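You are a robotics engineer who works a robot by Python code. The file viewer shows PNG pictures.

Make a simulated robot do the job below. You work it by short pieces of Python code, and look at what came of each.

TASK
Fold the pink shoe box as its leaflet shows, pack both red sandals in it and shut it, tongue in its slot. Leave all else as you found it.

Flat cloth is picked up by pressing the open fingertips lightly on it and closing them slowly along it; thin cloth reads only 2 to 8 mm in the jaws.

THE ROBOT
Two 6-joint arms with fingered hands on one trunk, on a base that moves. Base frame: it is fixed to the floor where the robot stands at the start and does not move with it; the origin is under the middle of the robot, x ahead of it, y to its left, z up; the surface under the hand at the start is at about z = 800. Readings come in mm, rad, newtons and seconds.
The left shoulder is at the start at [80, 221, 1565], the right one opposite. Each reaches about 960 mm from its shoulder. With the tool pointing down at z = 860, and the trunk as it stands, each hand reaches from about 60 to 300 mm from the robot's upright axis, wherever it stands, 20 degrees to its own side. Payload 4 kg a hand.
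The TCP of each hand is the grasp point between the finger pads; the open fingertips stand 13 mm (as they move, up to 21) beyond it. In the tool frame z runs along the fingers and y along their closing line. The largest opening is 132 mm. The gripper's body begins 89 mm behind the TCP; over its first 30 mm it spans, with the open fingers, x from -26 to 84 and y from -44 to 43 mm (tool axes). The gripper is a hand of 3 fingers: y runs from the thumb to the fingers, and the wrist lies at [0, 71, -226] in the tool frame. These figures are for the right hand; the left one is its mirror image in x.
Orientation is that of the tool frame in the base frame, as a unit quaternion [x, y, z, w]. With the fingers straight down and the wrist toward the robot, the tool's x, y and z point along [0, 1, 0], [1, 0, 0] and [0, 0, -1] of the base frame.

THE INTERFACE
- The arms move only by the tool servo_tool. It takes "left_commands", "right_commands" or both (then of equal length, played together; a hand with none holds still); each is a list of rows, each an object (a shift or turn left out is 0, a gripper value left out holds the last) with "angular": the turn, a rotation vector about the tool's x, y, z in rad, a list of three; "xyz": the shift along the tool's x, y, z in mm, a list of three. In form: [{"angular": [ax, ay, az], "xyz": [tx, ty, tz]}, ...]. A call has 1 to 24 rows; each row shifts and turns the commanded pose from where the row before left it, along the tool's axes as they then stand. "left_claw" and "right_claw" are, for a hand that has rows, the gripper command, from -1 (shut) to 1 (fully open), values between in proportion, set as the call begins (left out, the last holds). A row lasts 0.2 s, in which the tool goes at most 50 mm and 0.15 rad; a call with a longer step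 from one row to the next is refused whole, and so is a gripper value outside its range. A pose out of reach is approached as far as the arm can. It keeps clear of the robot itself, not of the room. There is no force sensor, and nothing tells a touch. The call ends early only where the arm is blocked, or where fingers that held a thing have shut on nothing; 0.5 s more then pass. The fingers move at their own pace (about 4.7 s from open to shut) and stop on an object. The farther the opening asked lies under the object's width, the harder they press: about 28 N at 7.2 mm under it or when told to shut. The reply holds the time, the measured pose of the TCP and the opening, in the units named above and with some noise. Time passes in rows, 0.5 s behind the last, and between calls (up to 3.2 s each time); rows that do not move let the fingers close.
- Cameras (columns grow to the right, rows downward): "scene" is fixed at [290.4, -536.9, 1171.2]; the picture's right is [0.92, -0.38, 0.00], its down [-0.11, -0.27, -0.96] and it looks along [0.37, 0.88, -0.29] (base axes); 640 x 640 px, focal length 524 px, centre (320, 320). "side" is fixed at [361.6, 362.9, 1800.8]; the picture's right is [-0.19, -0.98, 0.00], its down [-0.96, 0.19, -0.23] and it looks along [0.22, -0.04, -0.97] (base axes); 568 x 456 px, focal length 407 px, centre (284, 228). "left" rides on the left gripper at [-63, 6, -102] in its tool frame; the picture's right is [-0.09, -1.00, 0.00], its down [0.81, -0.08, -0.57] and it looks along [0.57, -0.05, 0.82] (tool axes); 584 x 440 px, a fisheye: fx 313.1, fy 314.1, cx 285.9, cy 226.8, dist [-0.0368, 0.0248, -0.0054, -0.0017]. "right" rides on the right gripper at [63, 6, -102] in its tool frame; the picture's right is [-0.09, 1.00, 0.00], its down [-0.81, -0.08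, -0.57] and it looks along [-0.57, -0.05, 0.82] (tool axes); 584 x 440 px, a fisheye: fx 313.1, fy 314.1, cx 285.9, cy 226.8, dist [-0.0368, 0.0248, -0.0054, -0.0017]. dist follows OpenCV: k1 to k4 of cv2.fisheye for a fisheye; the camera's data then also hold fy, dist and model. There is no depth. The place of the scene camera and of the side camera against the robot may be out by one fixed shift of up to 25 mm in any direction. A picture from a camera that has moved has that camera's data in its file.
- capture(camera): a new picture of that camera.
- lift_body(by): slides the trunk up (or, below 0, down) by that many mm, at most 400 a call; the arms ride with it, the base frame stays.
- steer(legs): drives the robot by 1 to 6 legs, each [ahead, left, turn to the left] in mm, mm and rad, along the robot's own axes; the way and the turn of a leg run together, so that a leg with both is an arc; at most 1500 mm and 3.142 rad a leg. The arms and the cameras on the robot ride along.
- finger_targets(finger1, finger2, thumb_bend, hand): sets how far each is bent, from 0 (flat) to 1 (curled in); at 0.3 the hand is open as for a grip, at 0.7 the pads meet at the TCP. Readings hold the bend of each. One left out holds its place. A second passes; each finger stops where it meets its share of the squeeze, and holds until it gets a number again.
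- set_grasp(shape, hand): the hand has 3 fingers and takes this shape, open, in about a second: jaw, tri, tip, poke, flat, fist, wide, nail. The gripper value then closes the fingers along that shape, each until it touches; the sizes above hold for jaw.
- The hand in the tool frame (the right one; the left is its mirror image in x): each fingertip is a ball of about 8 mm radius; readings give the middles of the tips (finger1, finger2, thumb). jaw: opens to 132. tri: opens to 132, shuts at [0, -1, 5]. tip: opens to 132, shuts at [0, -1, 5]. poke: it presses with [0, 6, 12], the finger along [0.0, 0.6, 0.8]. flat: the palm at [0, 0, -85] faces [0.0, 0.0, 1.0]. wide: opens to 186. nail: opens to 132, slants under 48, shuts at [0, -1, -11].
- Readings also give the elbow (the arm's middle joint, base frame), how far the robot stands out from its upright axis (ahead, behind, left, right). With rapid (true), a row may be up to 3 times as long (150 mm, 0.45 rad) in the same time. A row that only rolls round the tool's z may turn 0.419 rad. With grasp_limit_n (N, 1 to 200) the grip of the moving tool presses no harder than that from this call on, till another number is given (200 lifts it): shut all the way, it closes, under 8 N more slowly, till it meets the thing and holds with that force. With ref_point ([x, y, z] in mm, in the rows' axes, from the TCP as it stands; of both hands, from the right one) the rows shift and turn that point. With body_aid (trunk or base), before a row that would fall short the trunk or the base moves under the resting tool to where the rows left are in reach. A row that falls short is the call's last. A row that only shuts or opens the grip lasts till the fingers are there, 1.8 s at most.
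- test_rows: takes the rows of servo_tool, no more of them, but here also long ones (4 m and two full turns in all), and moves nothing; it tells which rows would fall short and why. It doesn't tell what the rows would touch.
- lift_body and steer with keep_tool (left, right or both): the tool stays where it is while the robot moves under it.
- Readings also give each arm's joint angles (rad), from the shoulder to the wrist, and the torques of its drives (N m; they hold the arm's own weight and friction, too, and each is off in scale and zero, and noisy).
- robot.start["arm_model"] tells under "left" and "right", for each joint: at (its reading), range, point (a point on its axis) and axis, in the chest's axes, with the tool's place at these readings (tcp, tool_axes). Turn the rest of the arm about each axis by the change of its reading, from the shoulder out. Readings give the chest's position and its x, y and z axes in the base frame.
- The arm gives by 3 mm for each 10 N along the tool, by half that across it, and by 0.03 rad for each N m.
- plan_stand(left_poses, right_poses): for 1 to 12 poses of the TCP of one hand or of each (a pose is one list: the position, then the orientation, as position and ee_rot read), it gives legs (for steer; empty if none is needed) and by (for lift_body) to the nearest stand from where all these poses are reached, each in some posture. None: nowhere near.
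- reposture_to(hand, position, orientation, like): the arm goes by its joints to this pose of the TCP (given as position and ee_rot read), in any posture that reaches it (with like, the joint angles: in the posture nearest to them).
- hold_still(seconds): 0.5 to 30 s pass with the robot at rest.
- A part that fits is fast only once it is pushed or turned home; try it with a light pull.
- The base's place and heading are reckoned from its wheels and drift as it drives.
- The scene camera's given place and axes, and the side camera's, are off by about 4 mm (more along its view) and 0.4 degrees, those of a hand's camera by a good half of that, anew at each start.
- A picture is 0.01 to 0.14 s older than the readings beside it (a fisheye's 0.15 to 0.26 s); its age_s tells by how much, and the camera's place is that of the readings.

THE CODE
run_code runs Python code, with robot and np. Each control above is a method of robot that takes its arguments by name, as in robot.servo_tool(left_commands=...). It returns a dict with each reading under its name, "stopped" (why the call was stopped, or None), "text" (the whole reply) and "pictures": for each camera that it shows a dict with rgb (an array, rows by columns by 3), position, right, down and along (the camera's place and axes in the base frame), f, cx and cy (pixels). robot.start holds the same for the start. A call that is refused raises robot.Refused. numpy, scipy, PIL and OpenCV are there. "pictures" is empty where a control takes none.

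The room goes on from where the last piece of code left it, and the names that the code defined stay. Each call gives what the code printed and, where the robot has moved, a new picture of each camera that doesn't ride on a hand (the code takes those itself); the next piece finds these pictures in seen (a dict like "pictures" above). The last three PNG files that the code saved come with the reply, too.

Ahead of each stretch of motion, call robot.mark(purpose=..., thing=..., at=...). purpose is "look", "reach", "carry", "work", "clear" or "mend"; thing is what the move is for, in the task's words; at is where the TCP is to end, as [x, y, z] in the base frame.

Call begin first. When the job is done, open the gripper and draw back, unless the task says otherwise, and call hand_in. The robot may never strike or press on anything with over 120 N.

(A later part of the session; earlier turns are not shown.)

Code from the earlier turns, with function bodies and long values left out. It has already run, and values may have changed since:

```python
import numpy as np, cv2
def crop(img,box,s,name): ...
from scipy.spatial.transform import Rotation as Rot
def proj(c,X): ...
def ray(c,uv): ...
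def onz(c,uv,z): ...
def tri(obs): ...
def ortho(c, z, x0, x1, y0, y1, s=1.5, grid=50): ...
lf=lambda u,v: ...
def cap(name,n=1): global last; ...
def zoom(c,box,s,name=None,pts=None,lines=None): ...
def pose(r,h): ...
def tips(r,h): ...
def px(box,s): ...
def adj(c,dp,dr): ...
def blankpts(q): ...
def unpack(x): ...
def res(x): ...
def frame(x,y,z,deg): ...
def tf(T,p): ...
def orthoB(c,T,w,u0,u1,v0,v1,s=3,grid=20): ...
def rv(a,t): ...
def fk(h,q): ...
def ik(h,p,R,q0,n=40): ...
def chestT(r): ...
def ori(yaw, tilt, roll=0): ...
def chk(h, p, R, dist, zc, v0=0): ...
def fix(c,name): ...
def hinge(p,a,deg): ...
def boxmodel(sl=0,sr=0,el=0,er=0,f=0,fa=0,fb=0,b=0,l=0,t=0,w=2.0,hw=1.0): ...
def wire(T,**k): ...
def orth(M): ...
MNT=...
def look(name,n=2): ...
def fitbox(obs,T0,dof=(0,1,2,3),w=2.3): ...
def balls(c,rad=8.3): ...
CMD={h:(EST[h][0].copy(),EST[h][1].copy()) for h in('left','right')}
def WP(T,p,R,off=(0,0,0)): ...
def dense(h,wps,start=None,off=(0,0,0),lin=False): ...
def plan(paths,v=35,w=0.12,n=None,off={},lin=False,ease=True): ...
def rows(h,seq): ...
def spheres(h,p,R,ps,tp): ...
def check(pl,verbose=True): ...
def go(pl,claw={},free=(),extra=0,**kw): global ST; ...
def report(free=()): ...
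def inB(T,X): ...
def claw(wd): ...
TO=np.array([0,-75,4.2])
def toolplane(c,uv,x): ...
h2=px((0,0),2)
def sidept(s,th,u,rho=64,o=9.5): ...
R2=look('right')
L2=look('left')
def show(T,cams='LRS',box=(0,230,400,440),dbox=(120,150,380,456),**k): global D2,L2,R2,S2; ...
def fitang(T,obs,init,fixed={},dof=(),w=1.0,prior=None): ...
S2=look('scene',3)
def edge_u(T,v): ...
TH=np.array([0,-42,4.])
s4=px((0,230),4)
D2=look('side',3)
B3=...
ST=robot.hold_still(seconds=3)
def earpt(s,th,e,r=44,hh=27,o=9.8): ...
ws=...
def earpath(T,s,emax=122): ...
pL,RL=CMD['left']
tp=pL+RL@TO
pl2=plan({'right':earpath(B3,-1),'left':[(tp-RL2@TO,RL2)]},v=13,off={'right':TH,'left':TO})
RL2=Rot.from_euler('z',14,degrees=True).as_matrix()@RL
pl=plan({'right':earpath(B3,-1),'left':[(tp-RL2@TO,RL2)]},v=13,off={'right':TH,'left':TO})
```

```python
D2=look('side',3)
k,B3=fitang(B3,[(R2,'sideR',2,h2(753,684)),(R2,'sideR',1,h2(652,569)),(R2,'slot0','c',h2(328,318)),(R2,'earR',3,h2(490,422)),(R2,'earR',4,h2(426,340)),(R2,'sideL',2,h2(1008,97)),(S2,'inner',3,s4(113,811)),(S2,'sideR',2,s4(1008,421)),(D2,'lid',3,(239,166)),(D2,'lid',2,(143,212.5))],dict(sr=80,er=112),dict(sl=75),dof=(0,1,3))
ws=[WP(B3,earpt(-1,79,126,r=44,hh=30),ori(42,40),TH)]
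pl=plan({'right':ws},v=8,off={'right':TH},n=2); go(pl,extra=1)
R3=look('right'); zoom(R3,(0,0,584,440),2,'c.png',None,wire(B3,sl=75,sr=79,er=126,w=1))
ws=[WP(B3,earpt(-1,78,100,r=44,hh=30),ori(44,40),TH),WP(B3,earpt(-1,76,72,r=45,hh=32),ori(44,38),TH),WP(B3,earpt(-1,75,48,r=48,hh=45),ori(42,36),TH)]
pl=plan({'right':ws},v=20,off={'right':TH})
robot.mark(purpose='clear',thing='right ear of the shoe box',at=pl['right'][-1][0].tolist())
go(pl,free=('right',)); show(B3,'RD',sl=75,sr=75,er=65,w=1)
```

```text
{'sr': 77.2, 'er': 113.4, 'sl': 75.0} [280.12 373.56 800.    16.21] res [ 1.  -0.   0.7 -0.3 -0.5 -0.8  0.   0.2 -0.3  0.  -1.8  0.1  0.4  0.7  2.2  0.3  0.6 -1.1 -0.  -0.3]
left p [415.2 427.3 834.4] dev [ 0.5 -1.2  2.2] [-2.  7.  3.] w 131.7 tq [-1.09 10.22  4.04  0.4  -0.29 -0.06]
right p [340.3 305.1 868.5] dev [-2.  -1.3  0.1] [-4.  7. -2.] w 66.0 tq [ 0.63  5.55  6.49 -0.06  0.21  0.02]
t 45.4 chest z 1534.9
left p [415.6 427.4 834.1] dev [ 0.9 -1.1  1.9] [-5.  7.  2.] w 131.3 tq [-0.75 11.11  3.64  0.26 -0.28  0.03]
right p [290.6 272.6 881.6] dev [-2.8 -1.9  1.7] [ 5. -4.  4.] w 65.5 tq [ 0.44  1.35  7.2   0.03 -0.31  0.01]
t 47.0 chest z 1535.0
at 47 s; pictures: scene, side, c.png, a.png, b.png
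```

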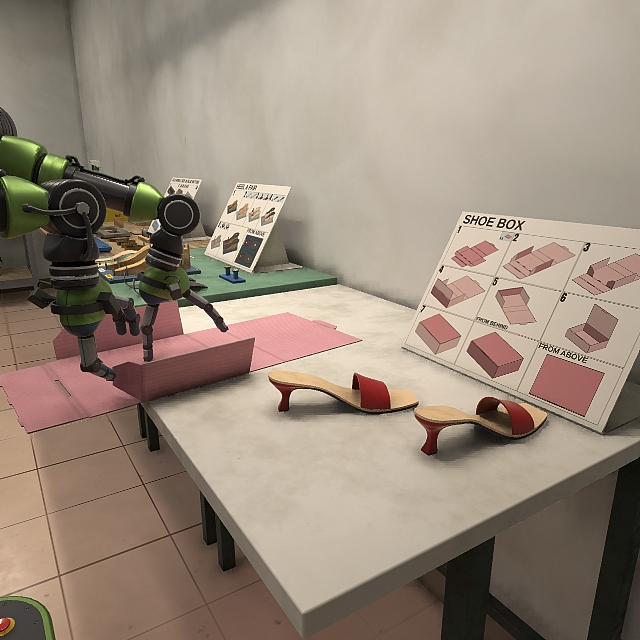

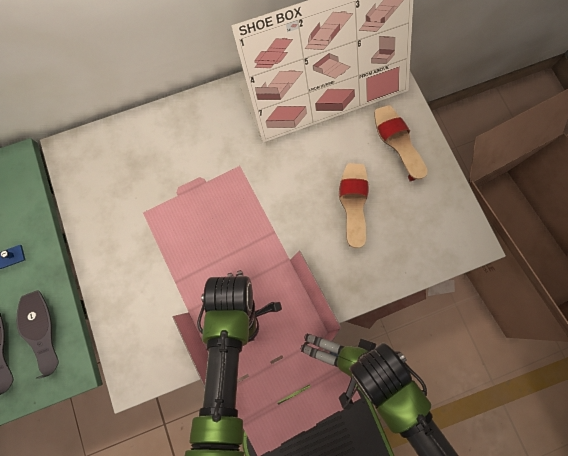

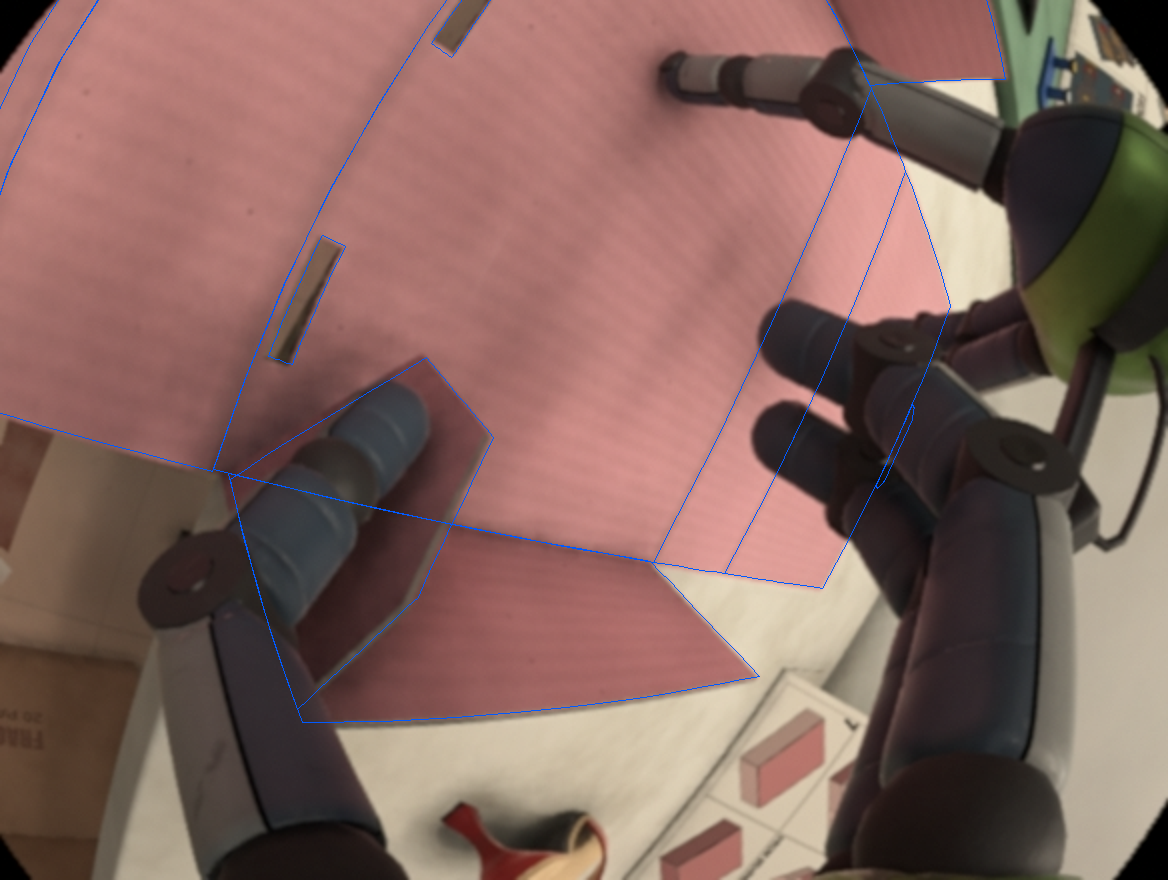

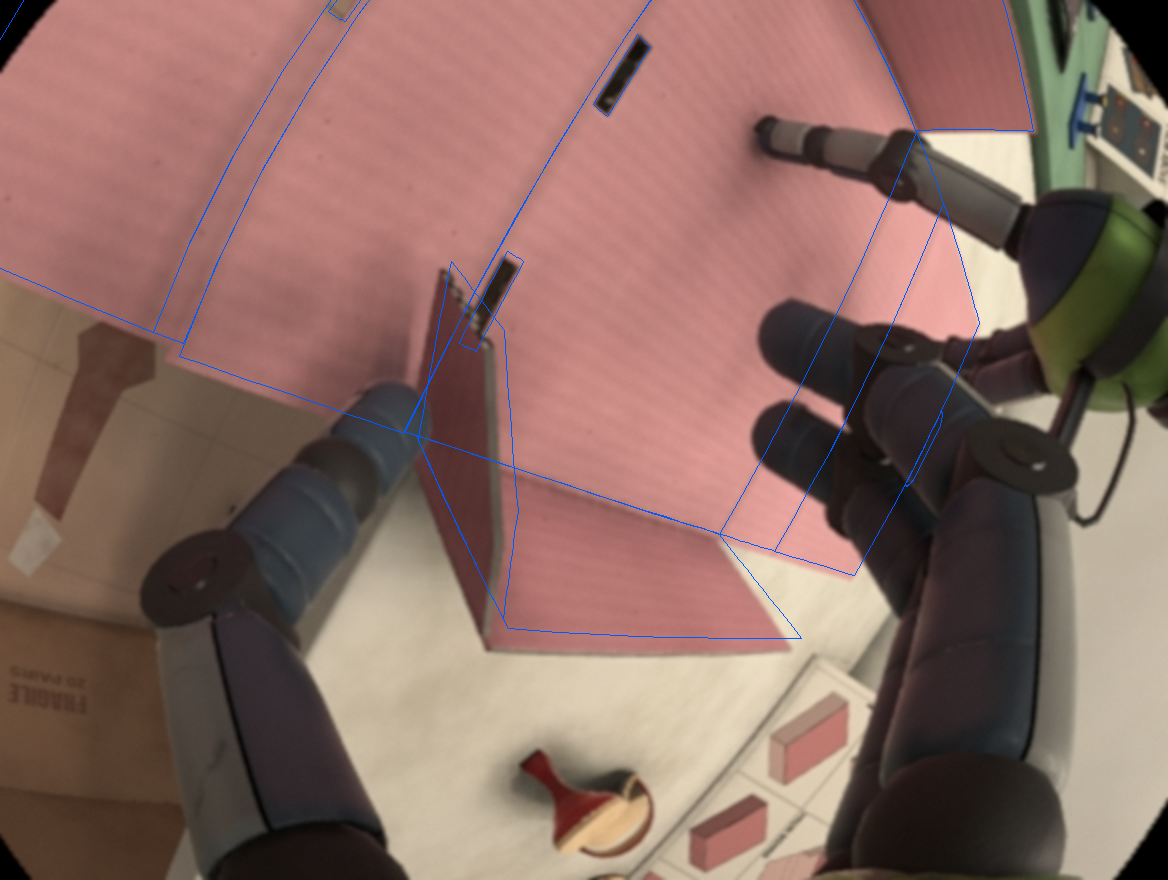

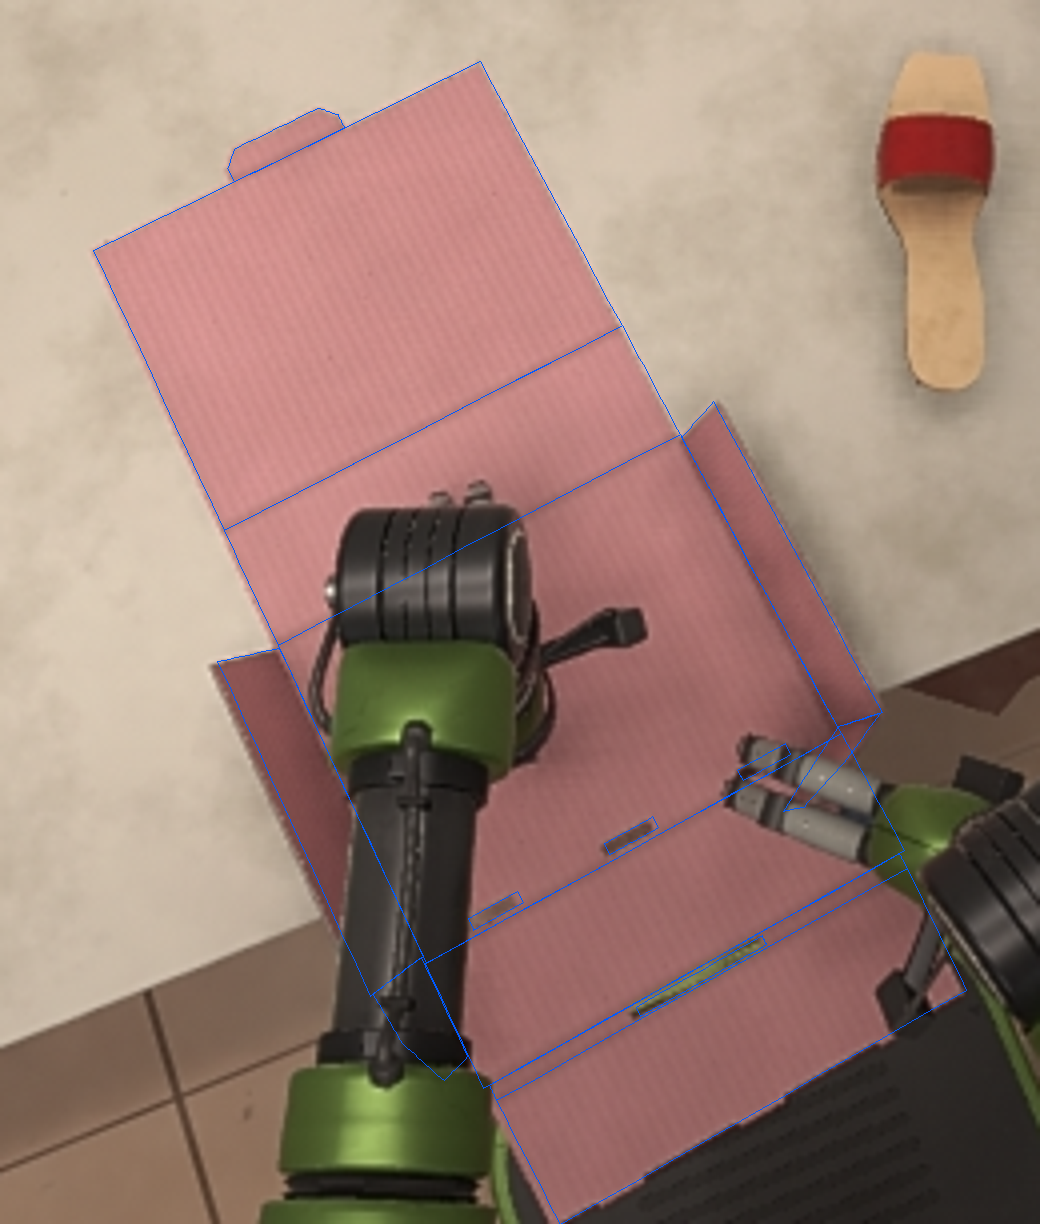

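```python
k,_=fitang(B3,[(R2,'sideR',2,h2(791,649)),(R2,'sideR',3,h2(487,650)),(R2,'earR',3,h2(486,342)),(R2,'earR',4,h2(444,270))],dict(sr=72,er=62))
FO=np.array([0,73.5,5.1])
HR2=ori(-90,0)
pl=plan({'left':[WP(B3,[78,40,50],ori(-14,22),TO),WP(B3,[52,105,104],ori(-40,36),TO),WP(B3,[-25,178,100],ori(-70,42),TH),WP(B3,[-43,180,55],ori(-75,42),TH),WP(B3,earpt(1,72,0,o=20),ori(-75,42),TH)],
 'right':[WP(B3,[-8,-90,128],ori(25,32)),WP(B3,[60,-62,128],ori(-30,15)),WP(B3,[120,-44,100],ori(-80,2)),WP(B3,[125,-42,60],HR2),WP(B3,[125,-42,22],HR2)]},v=26,w=0.135,off={'left':TO})
check(pl)
for i,(a,b) in enumerate(zip(pl['left'],pl['right'])):
    print(i,inB(B3,a[0]+a[1]@TH).round(),inB(B3,a[0]+a[1]@TO).round(),'|',inB(B3,b[0]+b[1]@TH).round(),inB(B3,b[0]+b[1]@TO).round(),inB(B3,b[0]+b[1]@FO).round())
print(robot.test_rows(right_commands=rows('right',pl['right']),left_commands=rows('left',pl['left']))['text'])
```

```text
{'sr': 69.4, 'er': 61.7} [280.12 373.56 800.    16.21] res [-0.3 -0.9  1.9 -2.1  0.1  8.1 -0.   0.4]
left n 21 margin [1.47 0.78 0.6  2.76 0.16 1.73] err 0.000 dq 0.16 end [-0.01 -0.35  1.72  0.04 -1.36 -1.21]
right n 21 margin [1.48 0.87 0.65 2.12 0.03 1.44] err 0.000 dq 0.18 end [-0.25  0.34  0.9   0.74 -1.23  1.46]
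arm-arm clearance -14 at row 6 (np.int64(2), np.int64(2))
0 [106.  25.  26.] [76. 33. 16.] | [ -40. -117.   66.] [ -61. -134.   46.] [ 35. -58. 131.]
1 [107.  28.  44.] [77. 35. 33.] | [ -40. -111.   91.] [ -63. -125.   73.] [ 43. -60. 154.]
2 [108.  32.  61.] [78. 40. 49.] | [ -38. -103.  103.] [ -64. -114.   85.] [ 52. -63. 162.]
3 [106.  38.  78.] [78. 48. 64.] | [-35. -95. 104.] [ -63. -103.   87.] [ 62. -67. 160.]
4 [101.  47.  94.] [75. 59. 79.] | [-29. -87. 105.] [-58. -91.  90.] [ 73. -72. 157.]
5 [ 94.  59. 107.] [69. 72. 90.] | [-21. -78. 107.] [-51. -79.  93.] [ 84. -76. 154.]
6 [ 85.  71. 117.] [62. 86. 99.] | [-12. -70. 108.] [-42. -66.  95.] [ 95. -81. 151.]
7 [ 75.  84. 123.] [ 54. 101. 104.] | [ -1. -61. 110.] [-31. -54.  98.] [105. -87. 149.]
8 [ 64.  99. 123.] [ 45. 117. 104.] | [ 11. -53. 111.] [-18. -41. 101.] [114. -92. 146.]
9 [ 51. 114. 122.] [ 34. 133. 102.] | [ 22. -45. 113.] [ -6. -30. 104.] [121. -97. 143.]
10 [ 38. 128. 121.] [ 22. 148. 100.] | [ 34. -37. 114.] [  8. -18. 106.] [ 126. -102.  140.]
11 [ 25. 141. 118.] [ 11. 162.  97.] | [ 47. -29. 114.] [ 24.  -7. 107.] [ 131. -106.  136.]
12 [ 12. 154. 115.] [ -1. 176.  93.] | [ 62. -22. 112.] [ 41.   3. 106.] [ 134. -110.  131.]
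13 [ -2. 166. 110.] [-14. 188.  89.] | [ 76. -16. 109.] [ 59.  12. 105.] [ 137. -113.  124.]
14 [-17. 175. 105.] [-26. 198.  83.] | [ 90. -10. 106.] [ 76.  20. 102.] [ 138. -115.  116.]
15 [-30. 179.  94.] [-38. 202.  72.] | [103.  -6. 101.] [93. 25. 98.] [ 137. -116.  107.]
16 [-38. 180.  76.] [-45. 204.  54.] | [113.  -3.  94.] [107.  30.  93.] [ 133. -117.   97.]
17 [-43. 180.  58.] [-49. 204.  35.] | [122.  -0.  72.] [120.  32.  71.] [ 129. -116.   72.]
18 [-44. 175.  39.] [-50. 199.  17.] | [125.   0.  47.] [125.  33.  46.] [ 125. -116.   45.]
19 [-44. 168.  26.] [-50. 191.   4.] | [125.   0.  27.] [125.  33.  27.] [ 125. -116.   26.]
20 [-43. 164.  20.] [-49. 187.  -2.] | [125.   0.  18.] [125.  33.  18.] [ 125. -116.   17.]
every row is in reach
left fingertips at the last pose, as now bent (base frame): [[228.0, 438.0, 898.0], [248.0, 450.0, 898.0], [180.0, 540.0, 798.0]]
right fingertips at the last pose, as now bent (base frame): [[434.0, 332.0, 818.0], [411.0, 325.0, 818.0], [399.0, 408.0, 817.0]]
at 47 s; pictures: scene, side
```

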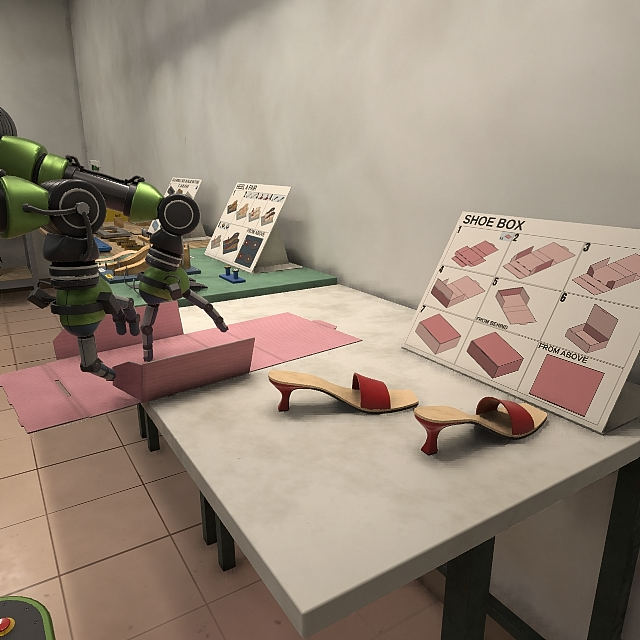

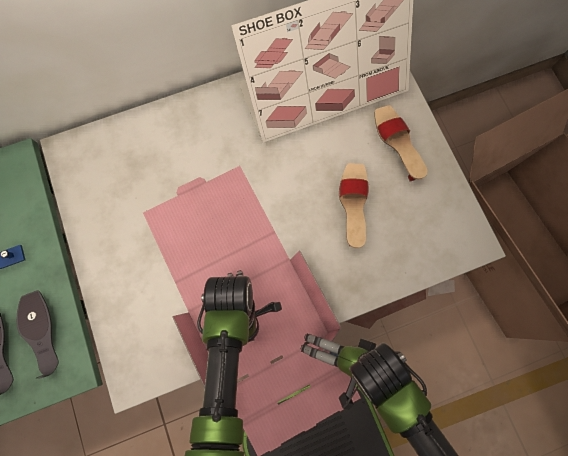

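```python
pl=plan({'left':[WP(B3,[78,44,50],ori(-16,22),TO),WP(B3,[52,112,104],ori(-40,36),TO),WP(B3,[-25,180,100],ori(-70,42),TH),WP(B3,[-43,180,55],ori(-75,42),TH),WP(B3,earpt(1,72,0,o=20),ori(-75,42),TH)],
 'right':[WP(B3,[-8,-112,128],ori(28,34)),WP(B3,[50,-122,132],ori(-25,22)),WP(B3,[118,-52,108],ori(-78,4)),WP(B3,[125,-42,60],HR2),WP(B3,[125,-42,22],HR2)]},v=26,w=0.135,off={'left':TO})
pl['right']+=[WP(B3,[125,-42,14],HR2),WP(B3,[125,-42,10],HR2)]; pl['left']+=[pl['left'][-1]]*2
import io,contextlib
def check2(pl):
    s=io.StringIO()
    with contextlib.redirect_stdout(s): check(pl)
    print(s.getvalue(),end=''); cl=float(s.getvalue().split('clearance ')[1].split()[0])
    t=robot.test_rows(**{h+'_commands':rows(h,pl[h][:24]) for h in pl})['text']; print(t.split('\n')[0])
    return cl if 'short' not in t else -99
if check2(pl)>20:
    robot.mark(purpose='reach',thing='left ear of the shoe box',at=pl['left'][-1][0].tolist())
    go(pl,claw={'right':1,'left':claw(66)},free=('left',)); print(inB(B3,tips(ST,'right')),inB(B3,tips(ST,'left')[2])); show(B3,'RL',sl=75,sr=71,er=62,w=1)
```

```text
left n 24 margin [1.47 0.78 0.6  2.76 0.16 1.73] err 0.000 dq 0.15 end [-0.01 -0.35  1.72  0.04 -1.36 -1.21]
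right n 24 margin [1.58 0.86 0.64 2.11 0.05 1.44] err 0.000 dq 0.14 end [-0.25  0.36  0.82  0.75 -1.19  1.43]
arm-arm clearance 29 at row 6 (np.int64(2), np.int64(2))
every row is in reach
left p [208.  494.  853.3] dev [ 0.1 -0.5  1.7] [-3. -2. -0.] w 65.1 tq [-0.37  1.98  5.23  0.33  0.05  0.04]
right p [410.4 368.3 814.6] dev [-1.5  0.2  4.6] [ 0. -2.  0.] w 131.9 tq [-0.28 11.05  3.47  0.18  0.21 -0.31]
t 52.2 chest z 1534.8
[[ 135.95 -117.12   10.05]
 [ 112.65 -116.22   10.  ]
 [ 123.84   33.28   10.18]] [-43.39 162.42  21.52]
at 52 s; pictures: scene, side, a.png, b.png
```

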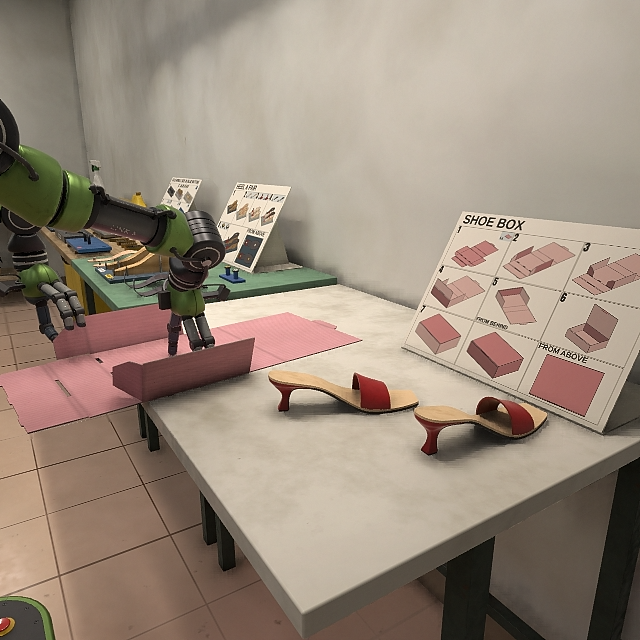

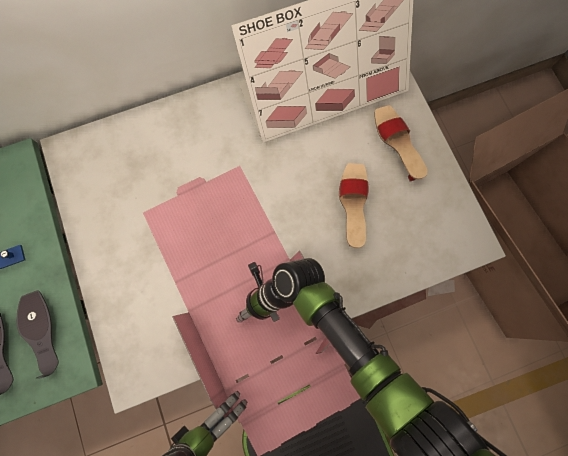

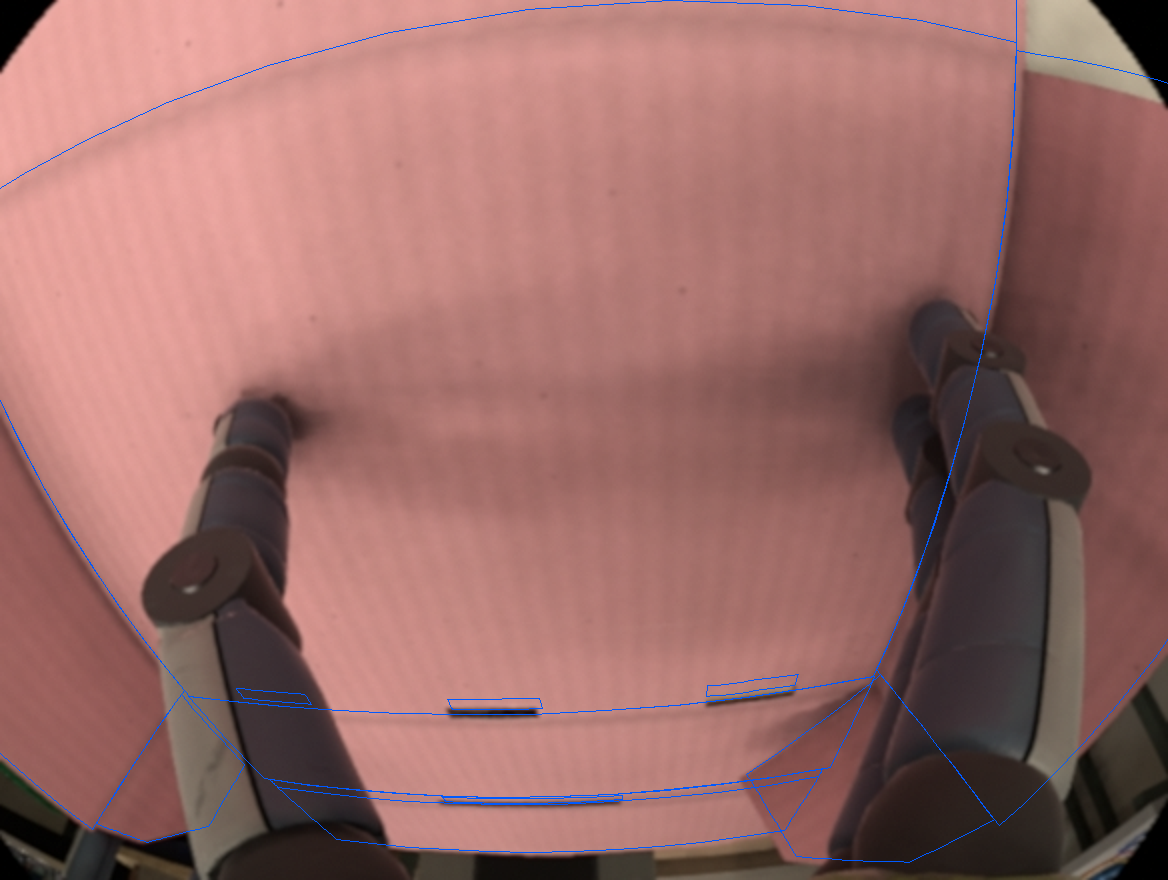

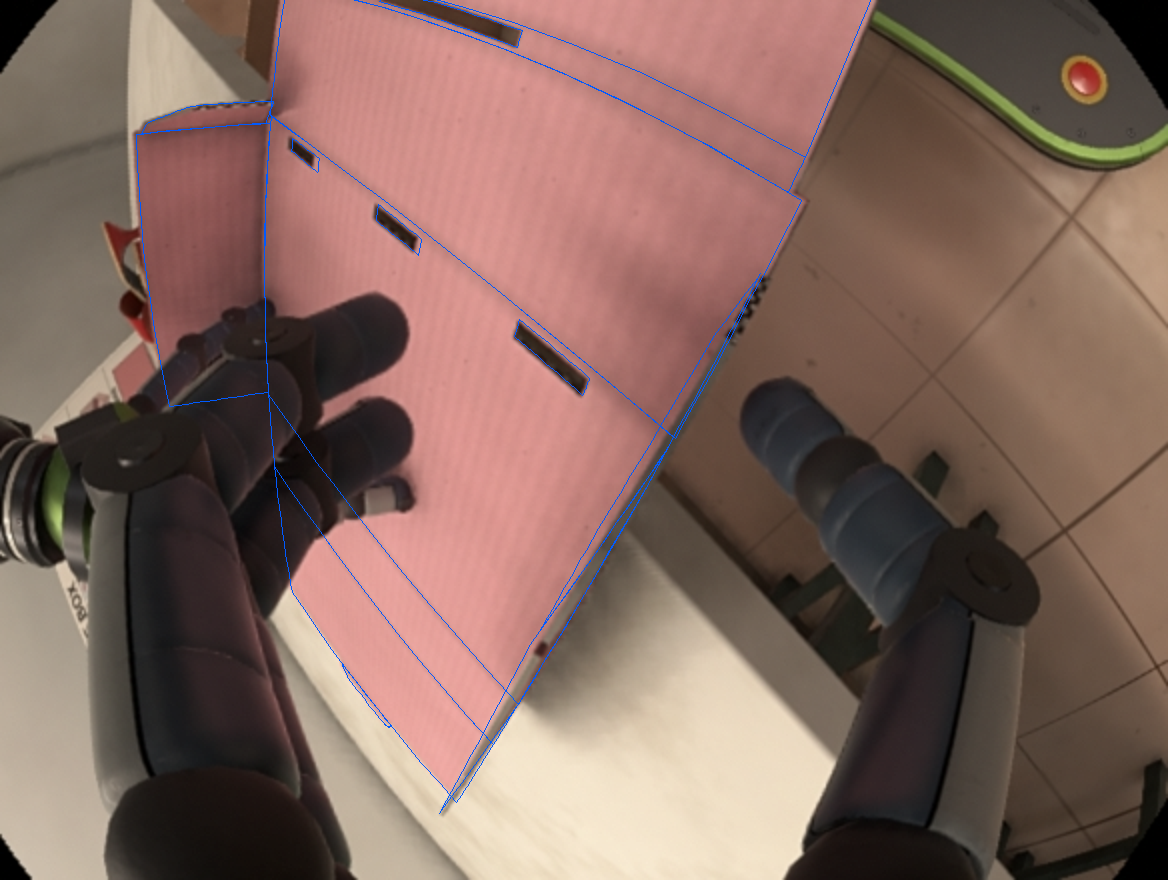

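```python
MNT['right']['p']=np.array([63.6,2.2,-102.4])
def earpath(T,s,emax=126):
    ws=[]
    for e in list(range(0,emax-5,12))+[emax]:
        th=np.interp(e,[0,25,50,90,125],[75,81,82,80,78]); yaw=-s*np.interp(e,[0,126],[75,42])
        ws.append(WP(T,earpt(s,th,e,r=44,hh=27),ori(yaw,40),TH))
    return ws
pl=plan({'left':earpath(B3,1)},v=13,off={'left':TH})
if check2(pl)>15:
    robot.mark(purpose='work',thing='left ear of the shoe box',at=pl['left'][-1][0].tolist())
    go(pl); show(B3,'LR',sl=78,sr=71,er=62,el=126,w=1)
```

```text
left n 11 margin [1.55 0.81 0.82 2.84 0.55 1.83] err 0.000 dq 0.13 end [-0.29 -0.21  1.67  0.   -1.46 -0.34]
arm-arm clearance 63 at row 10 (np.int64(10), np.int64(16))
every row is in reach
left p [296.7 463.2 867.9] dev [ 0.1 -0.4  1.8] [ 1.  6. -3.] w 64.2 tq [-0.71  4.16  5.49 -0.19  0.43  0.13]
right p [412.1 368.1 814.2] dev [ 0.2 -0.   4.2] [-2. -2.  0.] w 131.7 tq [-0.21  9.42  3.8   0.36  0.01 -0.08]
t 55.0 chest z 1535.4
at 55 s; pictures: scene, side, a.png, b.png
```

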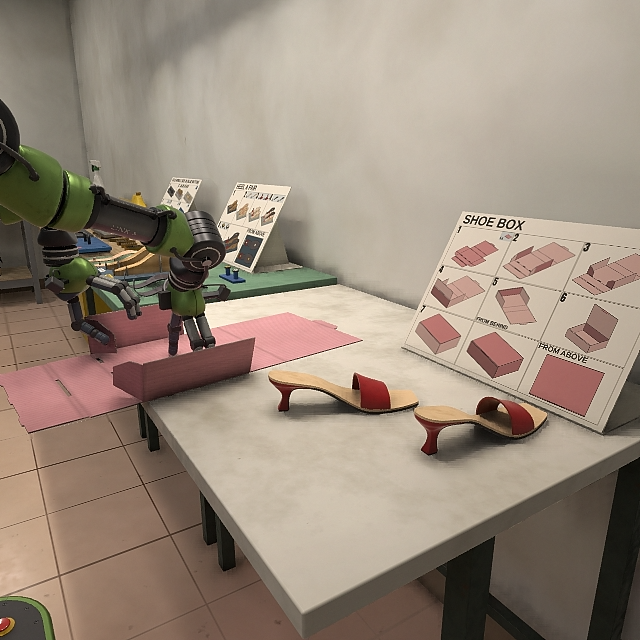

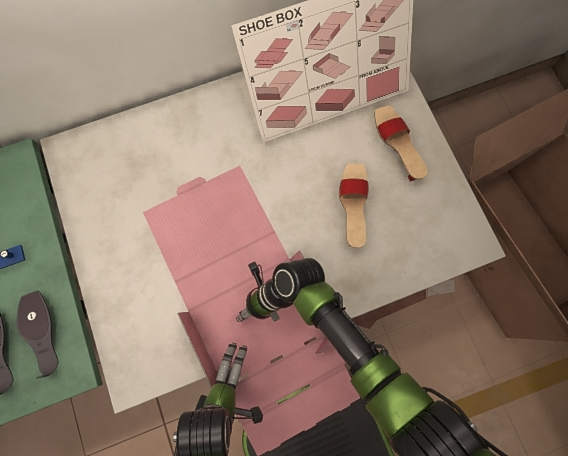

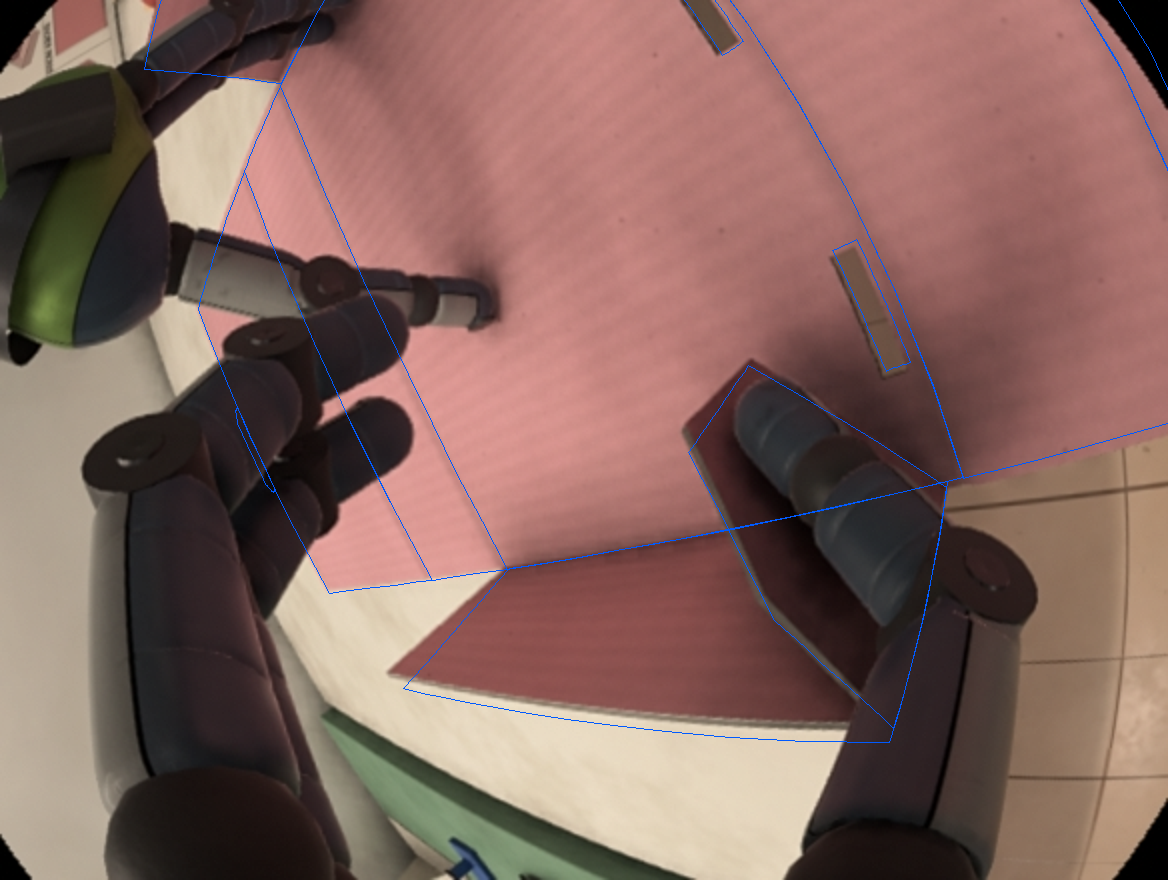

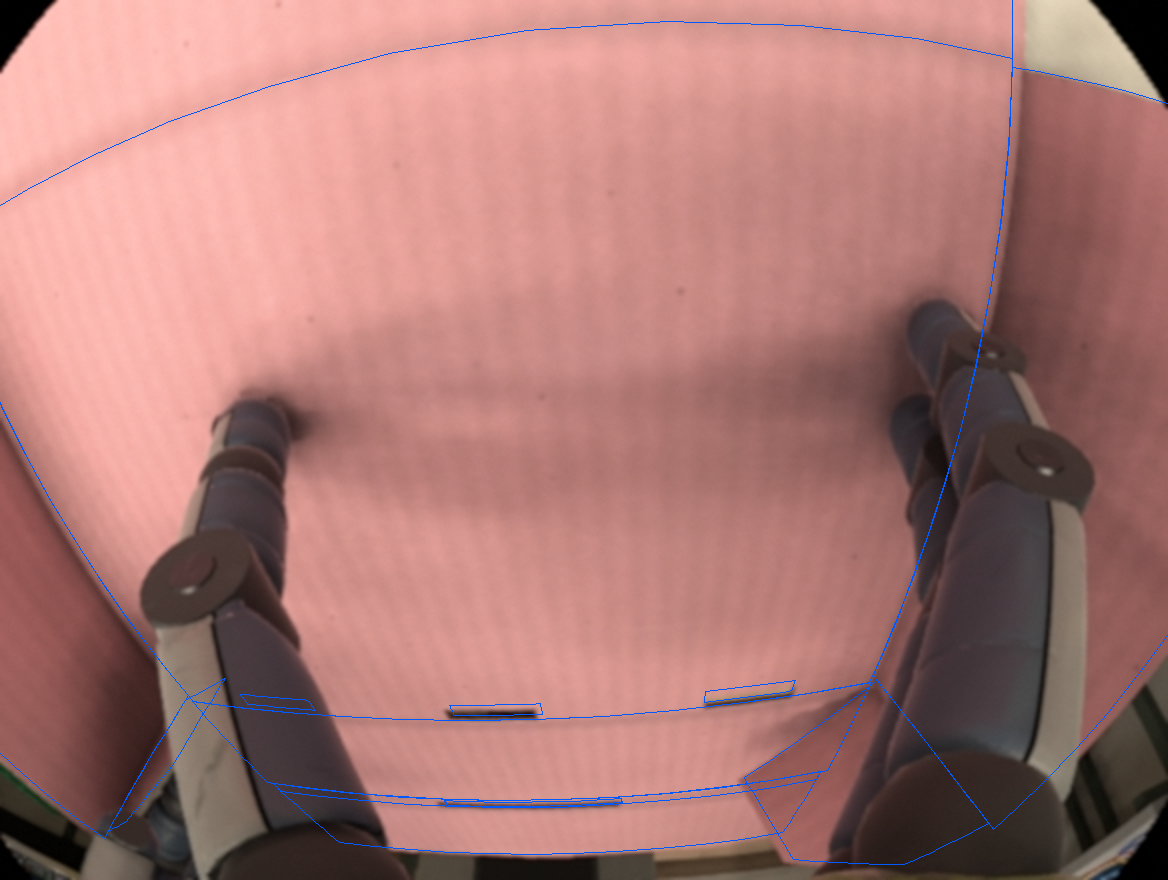

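```python
print([edge_u(B3,v) for v in(137,15,-137)], inB(B3,[*ST['robot x, y, heading'][:2],800]))
FL=np.array([0,74.8,4.9]); VF=18
ws=[WP(B3,earpt(1,79,100,r=44,hh=28),ori(-42,40),TH),WP(B3,earpt(1,77,72,r=45,hh=28),ori(-40,40),TH),WP(B3,[-60,105,48],ori(-33,38),TH),WP(B3,[-190,65,32],ori(-15,33),TO),
    WP(B3,[-170,VF+5,40],ori(-2,30),FL),WP(B3,[-180,VF,0],ori(0,31),FL),WP(B3,[-170,VF,-21],ori(0,36),FL)]
pl=plan({'left':ws},v=28,off={'left':FL})
print(check2(pl))
for i,a in enumerate(pl['left']): print(i,inB(B3,a[0]+a[1]@TH).round(),inB(B3,a[0]+a[1]@TO).round(),inB(B3,a[0]+a[1]@FL).round())
```

```text
[np.float64(42.300034828701925), np.float64(27.90052020745435), np.float64(9.960141335080301)] [-396.62   46.8     0.  ]
left n 16 margin [0.35 0.72 0.67 2.68 0.46 1.42] err 0.000 dq 0.21 end [-1.52 -0.21  1.28  0.08 -1.06  1.58]
arm-arm clearance 68 at row 0 (np.int64(6), np.int64(0))
every row is in reach
68.0
0 [ 6. 97. 37.] [-12. 114.  15.] [ 73.  37. 111.]
1 [-20. 104.  37.] [-39. 120.  16.] [ 49.  45. 112.]
2 [-47. 105.  45.] [-68. 120.  24.] [ 27.  52. 117.]
3 [-76. 103.  49.] [-98. 116.  29.] [  5.  56. 119.]
4 [-103.   92.   50.] [-127.  103.   31.] [-17.  51. 118.]
5 [-128.   77.   51.] [-153.   87.   32.] [-38.  42. 116.]
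6 [-153.   63.   50.] [-179.   71.   32.] [-59.  34. 114.]
7 [-179.   53.   47.] [-206.   60.   30.] [-83.  31. 110.]
8 [-204.   47.   38.] [-232.   52.   21.] [-106.   29.   99.]
9 [-228.   42.   25.] [-255.   46.    8.] [-129.   28.   86.]
10 [-249.   37.    9.] [-277.   39.   -8.] [-149.   26.   69.]
11 [-267.   30.  -10.] [-295.   31.  -27.] [-166.   24.   48.]
12 [-277.   23.  -34.] [-305.   23.  -51.] [-176.   20.   25.]
13 [-280.   18.  -60.] [-309.   18.  -77.] [-180.   18.   -1.]
14 [-271.   18.  -81.] [-299.   18.  -99.] [-175.   18.  -15.]
15 [-265.   18.  -89.] [-292.   18. -108.] [-170.   18.  -21.]
at 55 s; pictures: scene, side
```

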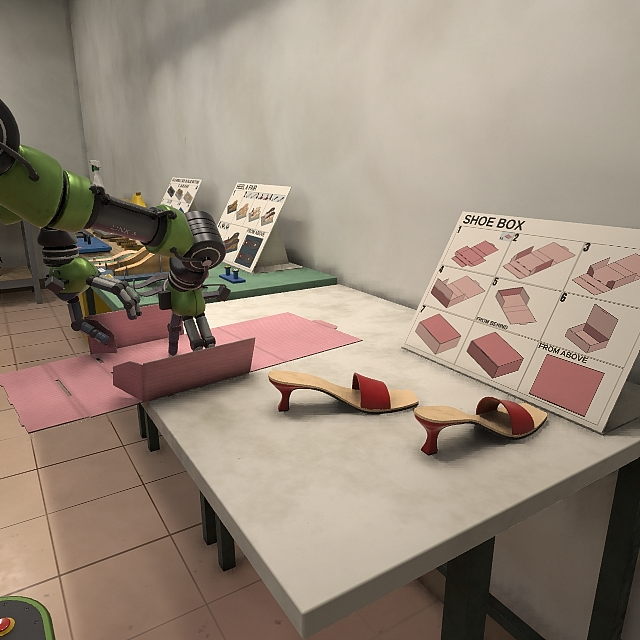

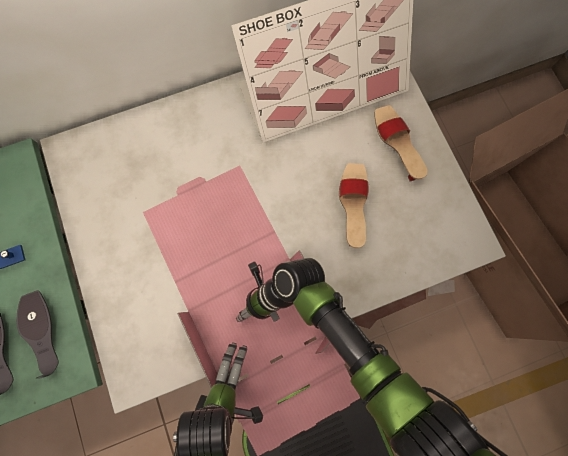

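```python
robot.mark(purpose='reach',thing='front wall of the shoe box',at=pl['left'][-1][0].tolist())
go(pl,claw={'left':1},free=('left',)); print(inB(B3,tips(ST,'left'))); show(B3,'LS',sl=73,sr=71,er=62,el=62,w=1)
```

```text
left p [ 50.8 325.1 739. ] dev [-0.2 -0.6  0. ] [ 1. -1.  3.] w 130.7 tq [-1.05  3.05  4.47 -0.1   0.19  0.09]
right p [412.1 368.3 814.3] dev [0.2 0.2 4.3] [-2. -2.  0.] w 131.6 tq [-0.3  10.94  2.91  0.32 -0.04 -0.15]
t 58.9 chest z 1535.4
[[-171.11    5.68  -21.76]
 [-171.17   29.68  -21.74]
 [-292.06   17.47 -109.15]]
at 59 s; pictures: scene, side, a.png, b.png
```

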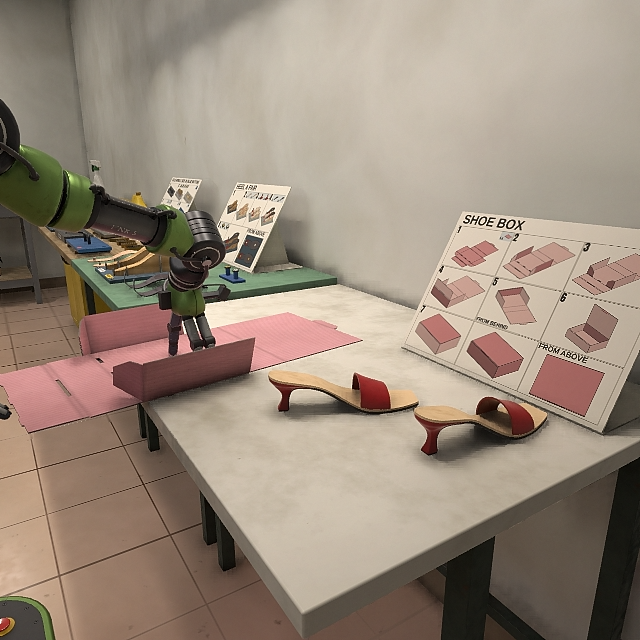

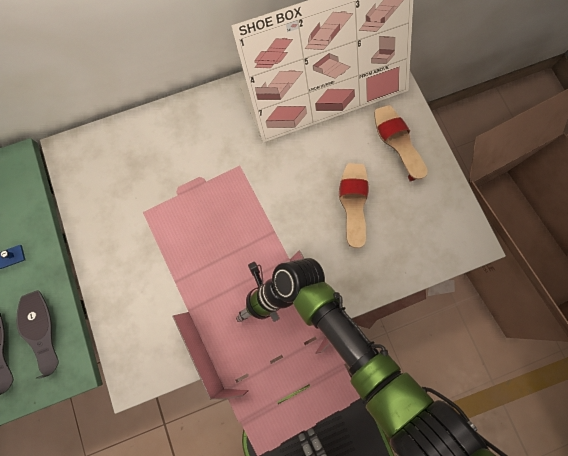

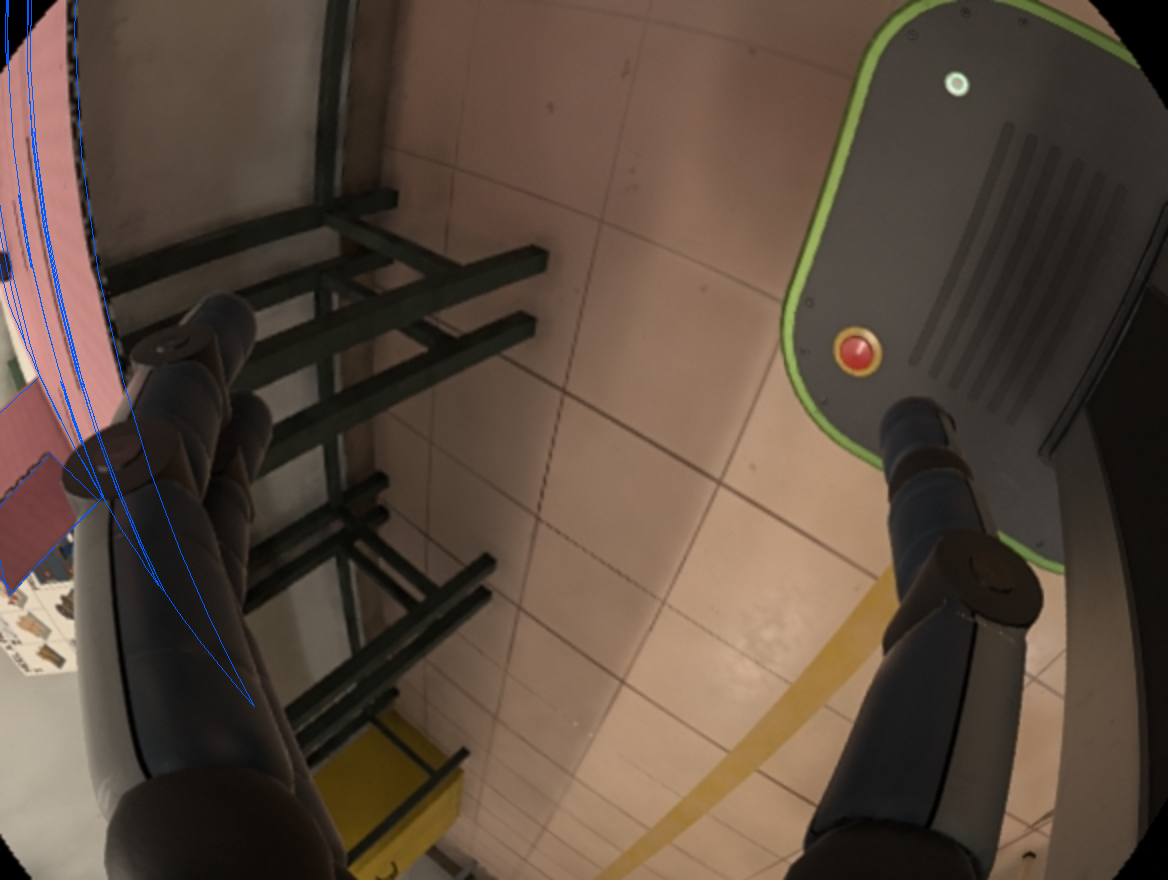

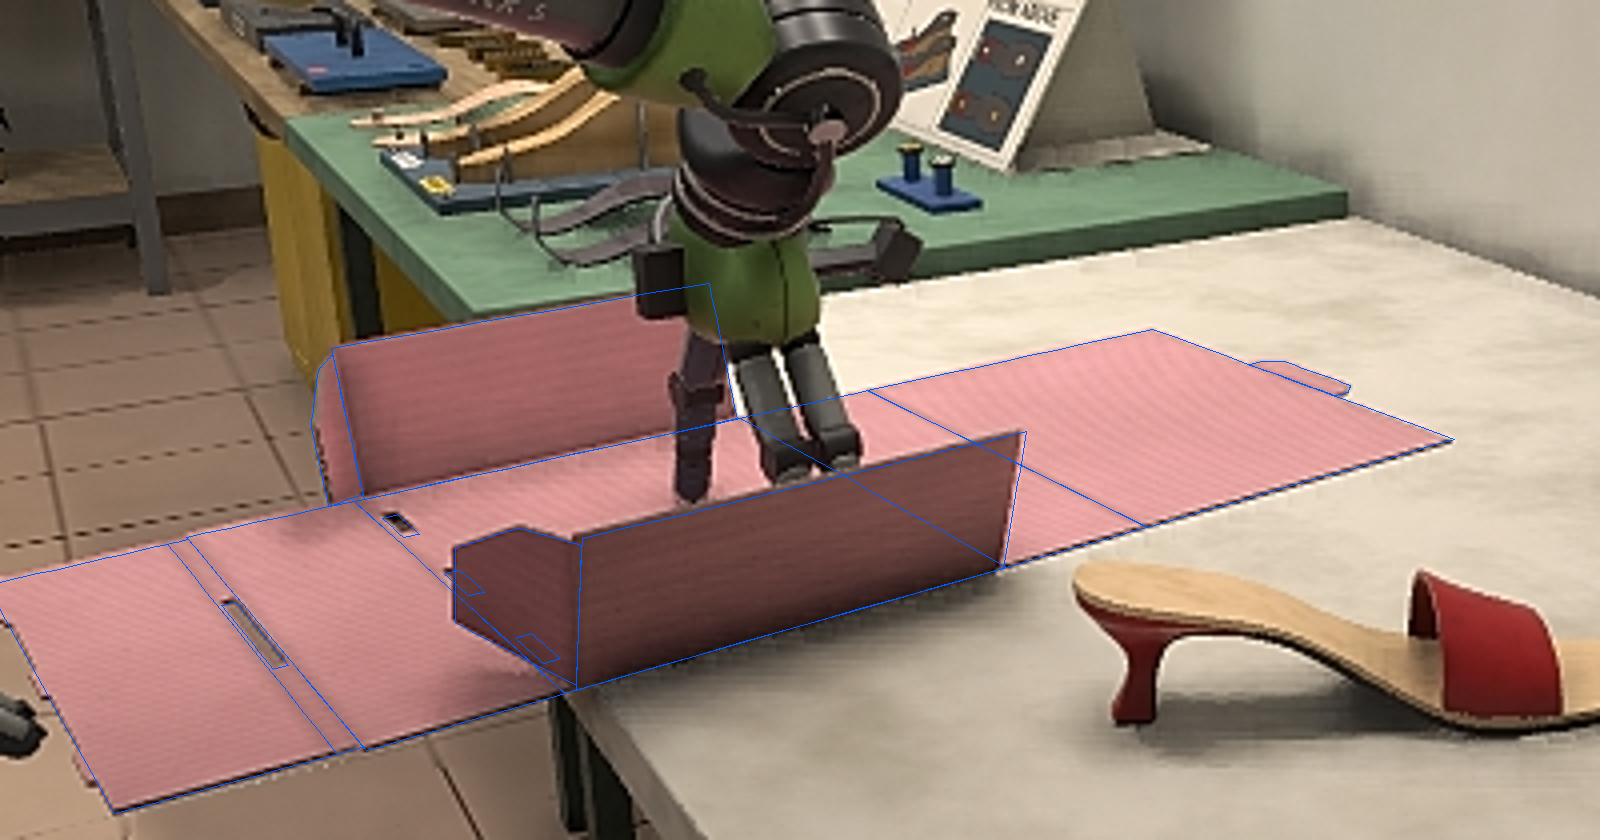

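```python
def frontpt(f,A,Bb,r,v,o=9.3):
    T=hinge([-3.5,0,1],[0,1,0],f)@hinge([-78.5,0,1],[0,1,0],A)@hinge([-87.5,0,1],[0,1,0],Bb); return tf(T,[-87.5-r,v,1-o])
cfg=[(4,1,1,60,42),(12,5,4,59,42),(22,9,8,58,42),(33,14,12,57,42),(44,18,16,56,42),(56,20,17,55,42),(68,21,18,54,42),(80,22,19,54,42),(89,23,20,54,41)]
ws=[WP(B3,[-156,VF,-22],ori(0,41),FL),WP(B3,[-148,VF,-15],ori(0,42),FL)]+[WP(B3,frontpt(f,A,b,r,VF),ori(0,t),FL) for f,A,b,r,t in cfg]
pl=plan({'left':ws},v=20,off={'left':FL})
if check2(pl)>15:
    robot.mark(purpose='work',thing='front wall of the shoe box',at=pl['left'][-1][0].tolist())
    go(pl); print(inB(B3,tips(ST,'left'))); show(B3,'LRS',sl=71,sr=69,er=86,el=86,f=89,fa=23,fb=20,w=1)
```

```text
left n 17 margin [0.34 0.82 0.77 2.83 0.51 1.38] err 0.000 dq 0.09 end [-0.85 -0.22  1.73 -0.01 -1.5   0.95]
arm-arm clearance 45 at row 16 (np.int64(18), np.int64(21))
every row is in reach
left p [243.5 382.3 886. ] dev [-1.   0.4  0.7] [ 1. -5. -9.] w 131.0 tq [ 0.56  4.63  6.16 -0.75  0.33  0.1 ]
right p [412.  368.5 814.2] dev [0.1 0.4 4.2] [-1. -4. -2.] w 131.6 tq [-0.42  9.23  4.13  0.2  -0.46  0.05]
t 62.8 chest z 1535.4
[[ 26.35   6.12 132.12]
 [ 26.12  30.22 130.8 ]
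 [-86.41  19.16  32.72]]
at 63 s; pictures: scene, side, a.png, b.png, c.png
```

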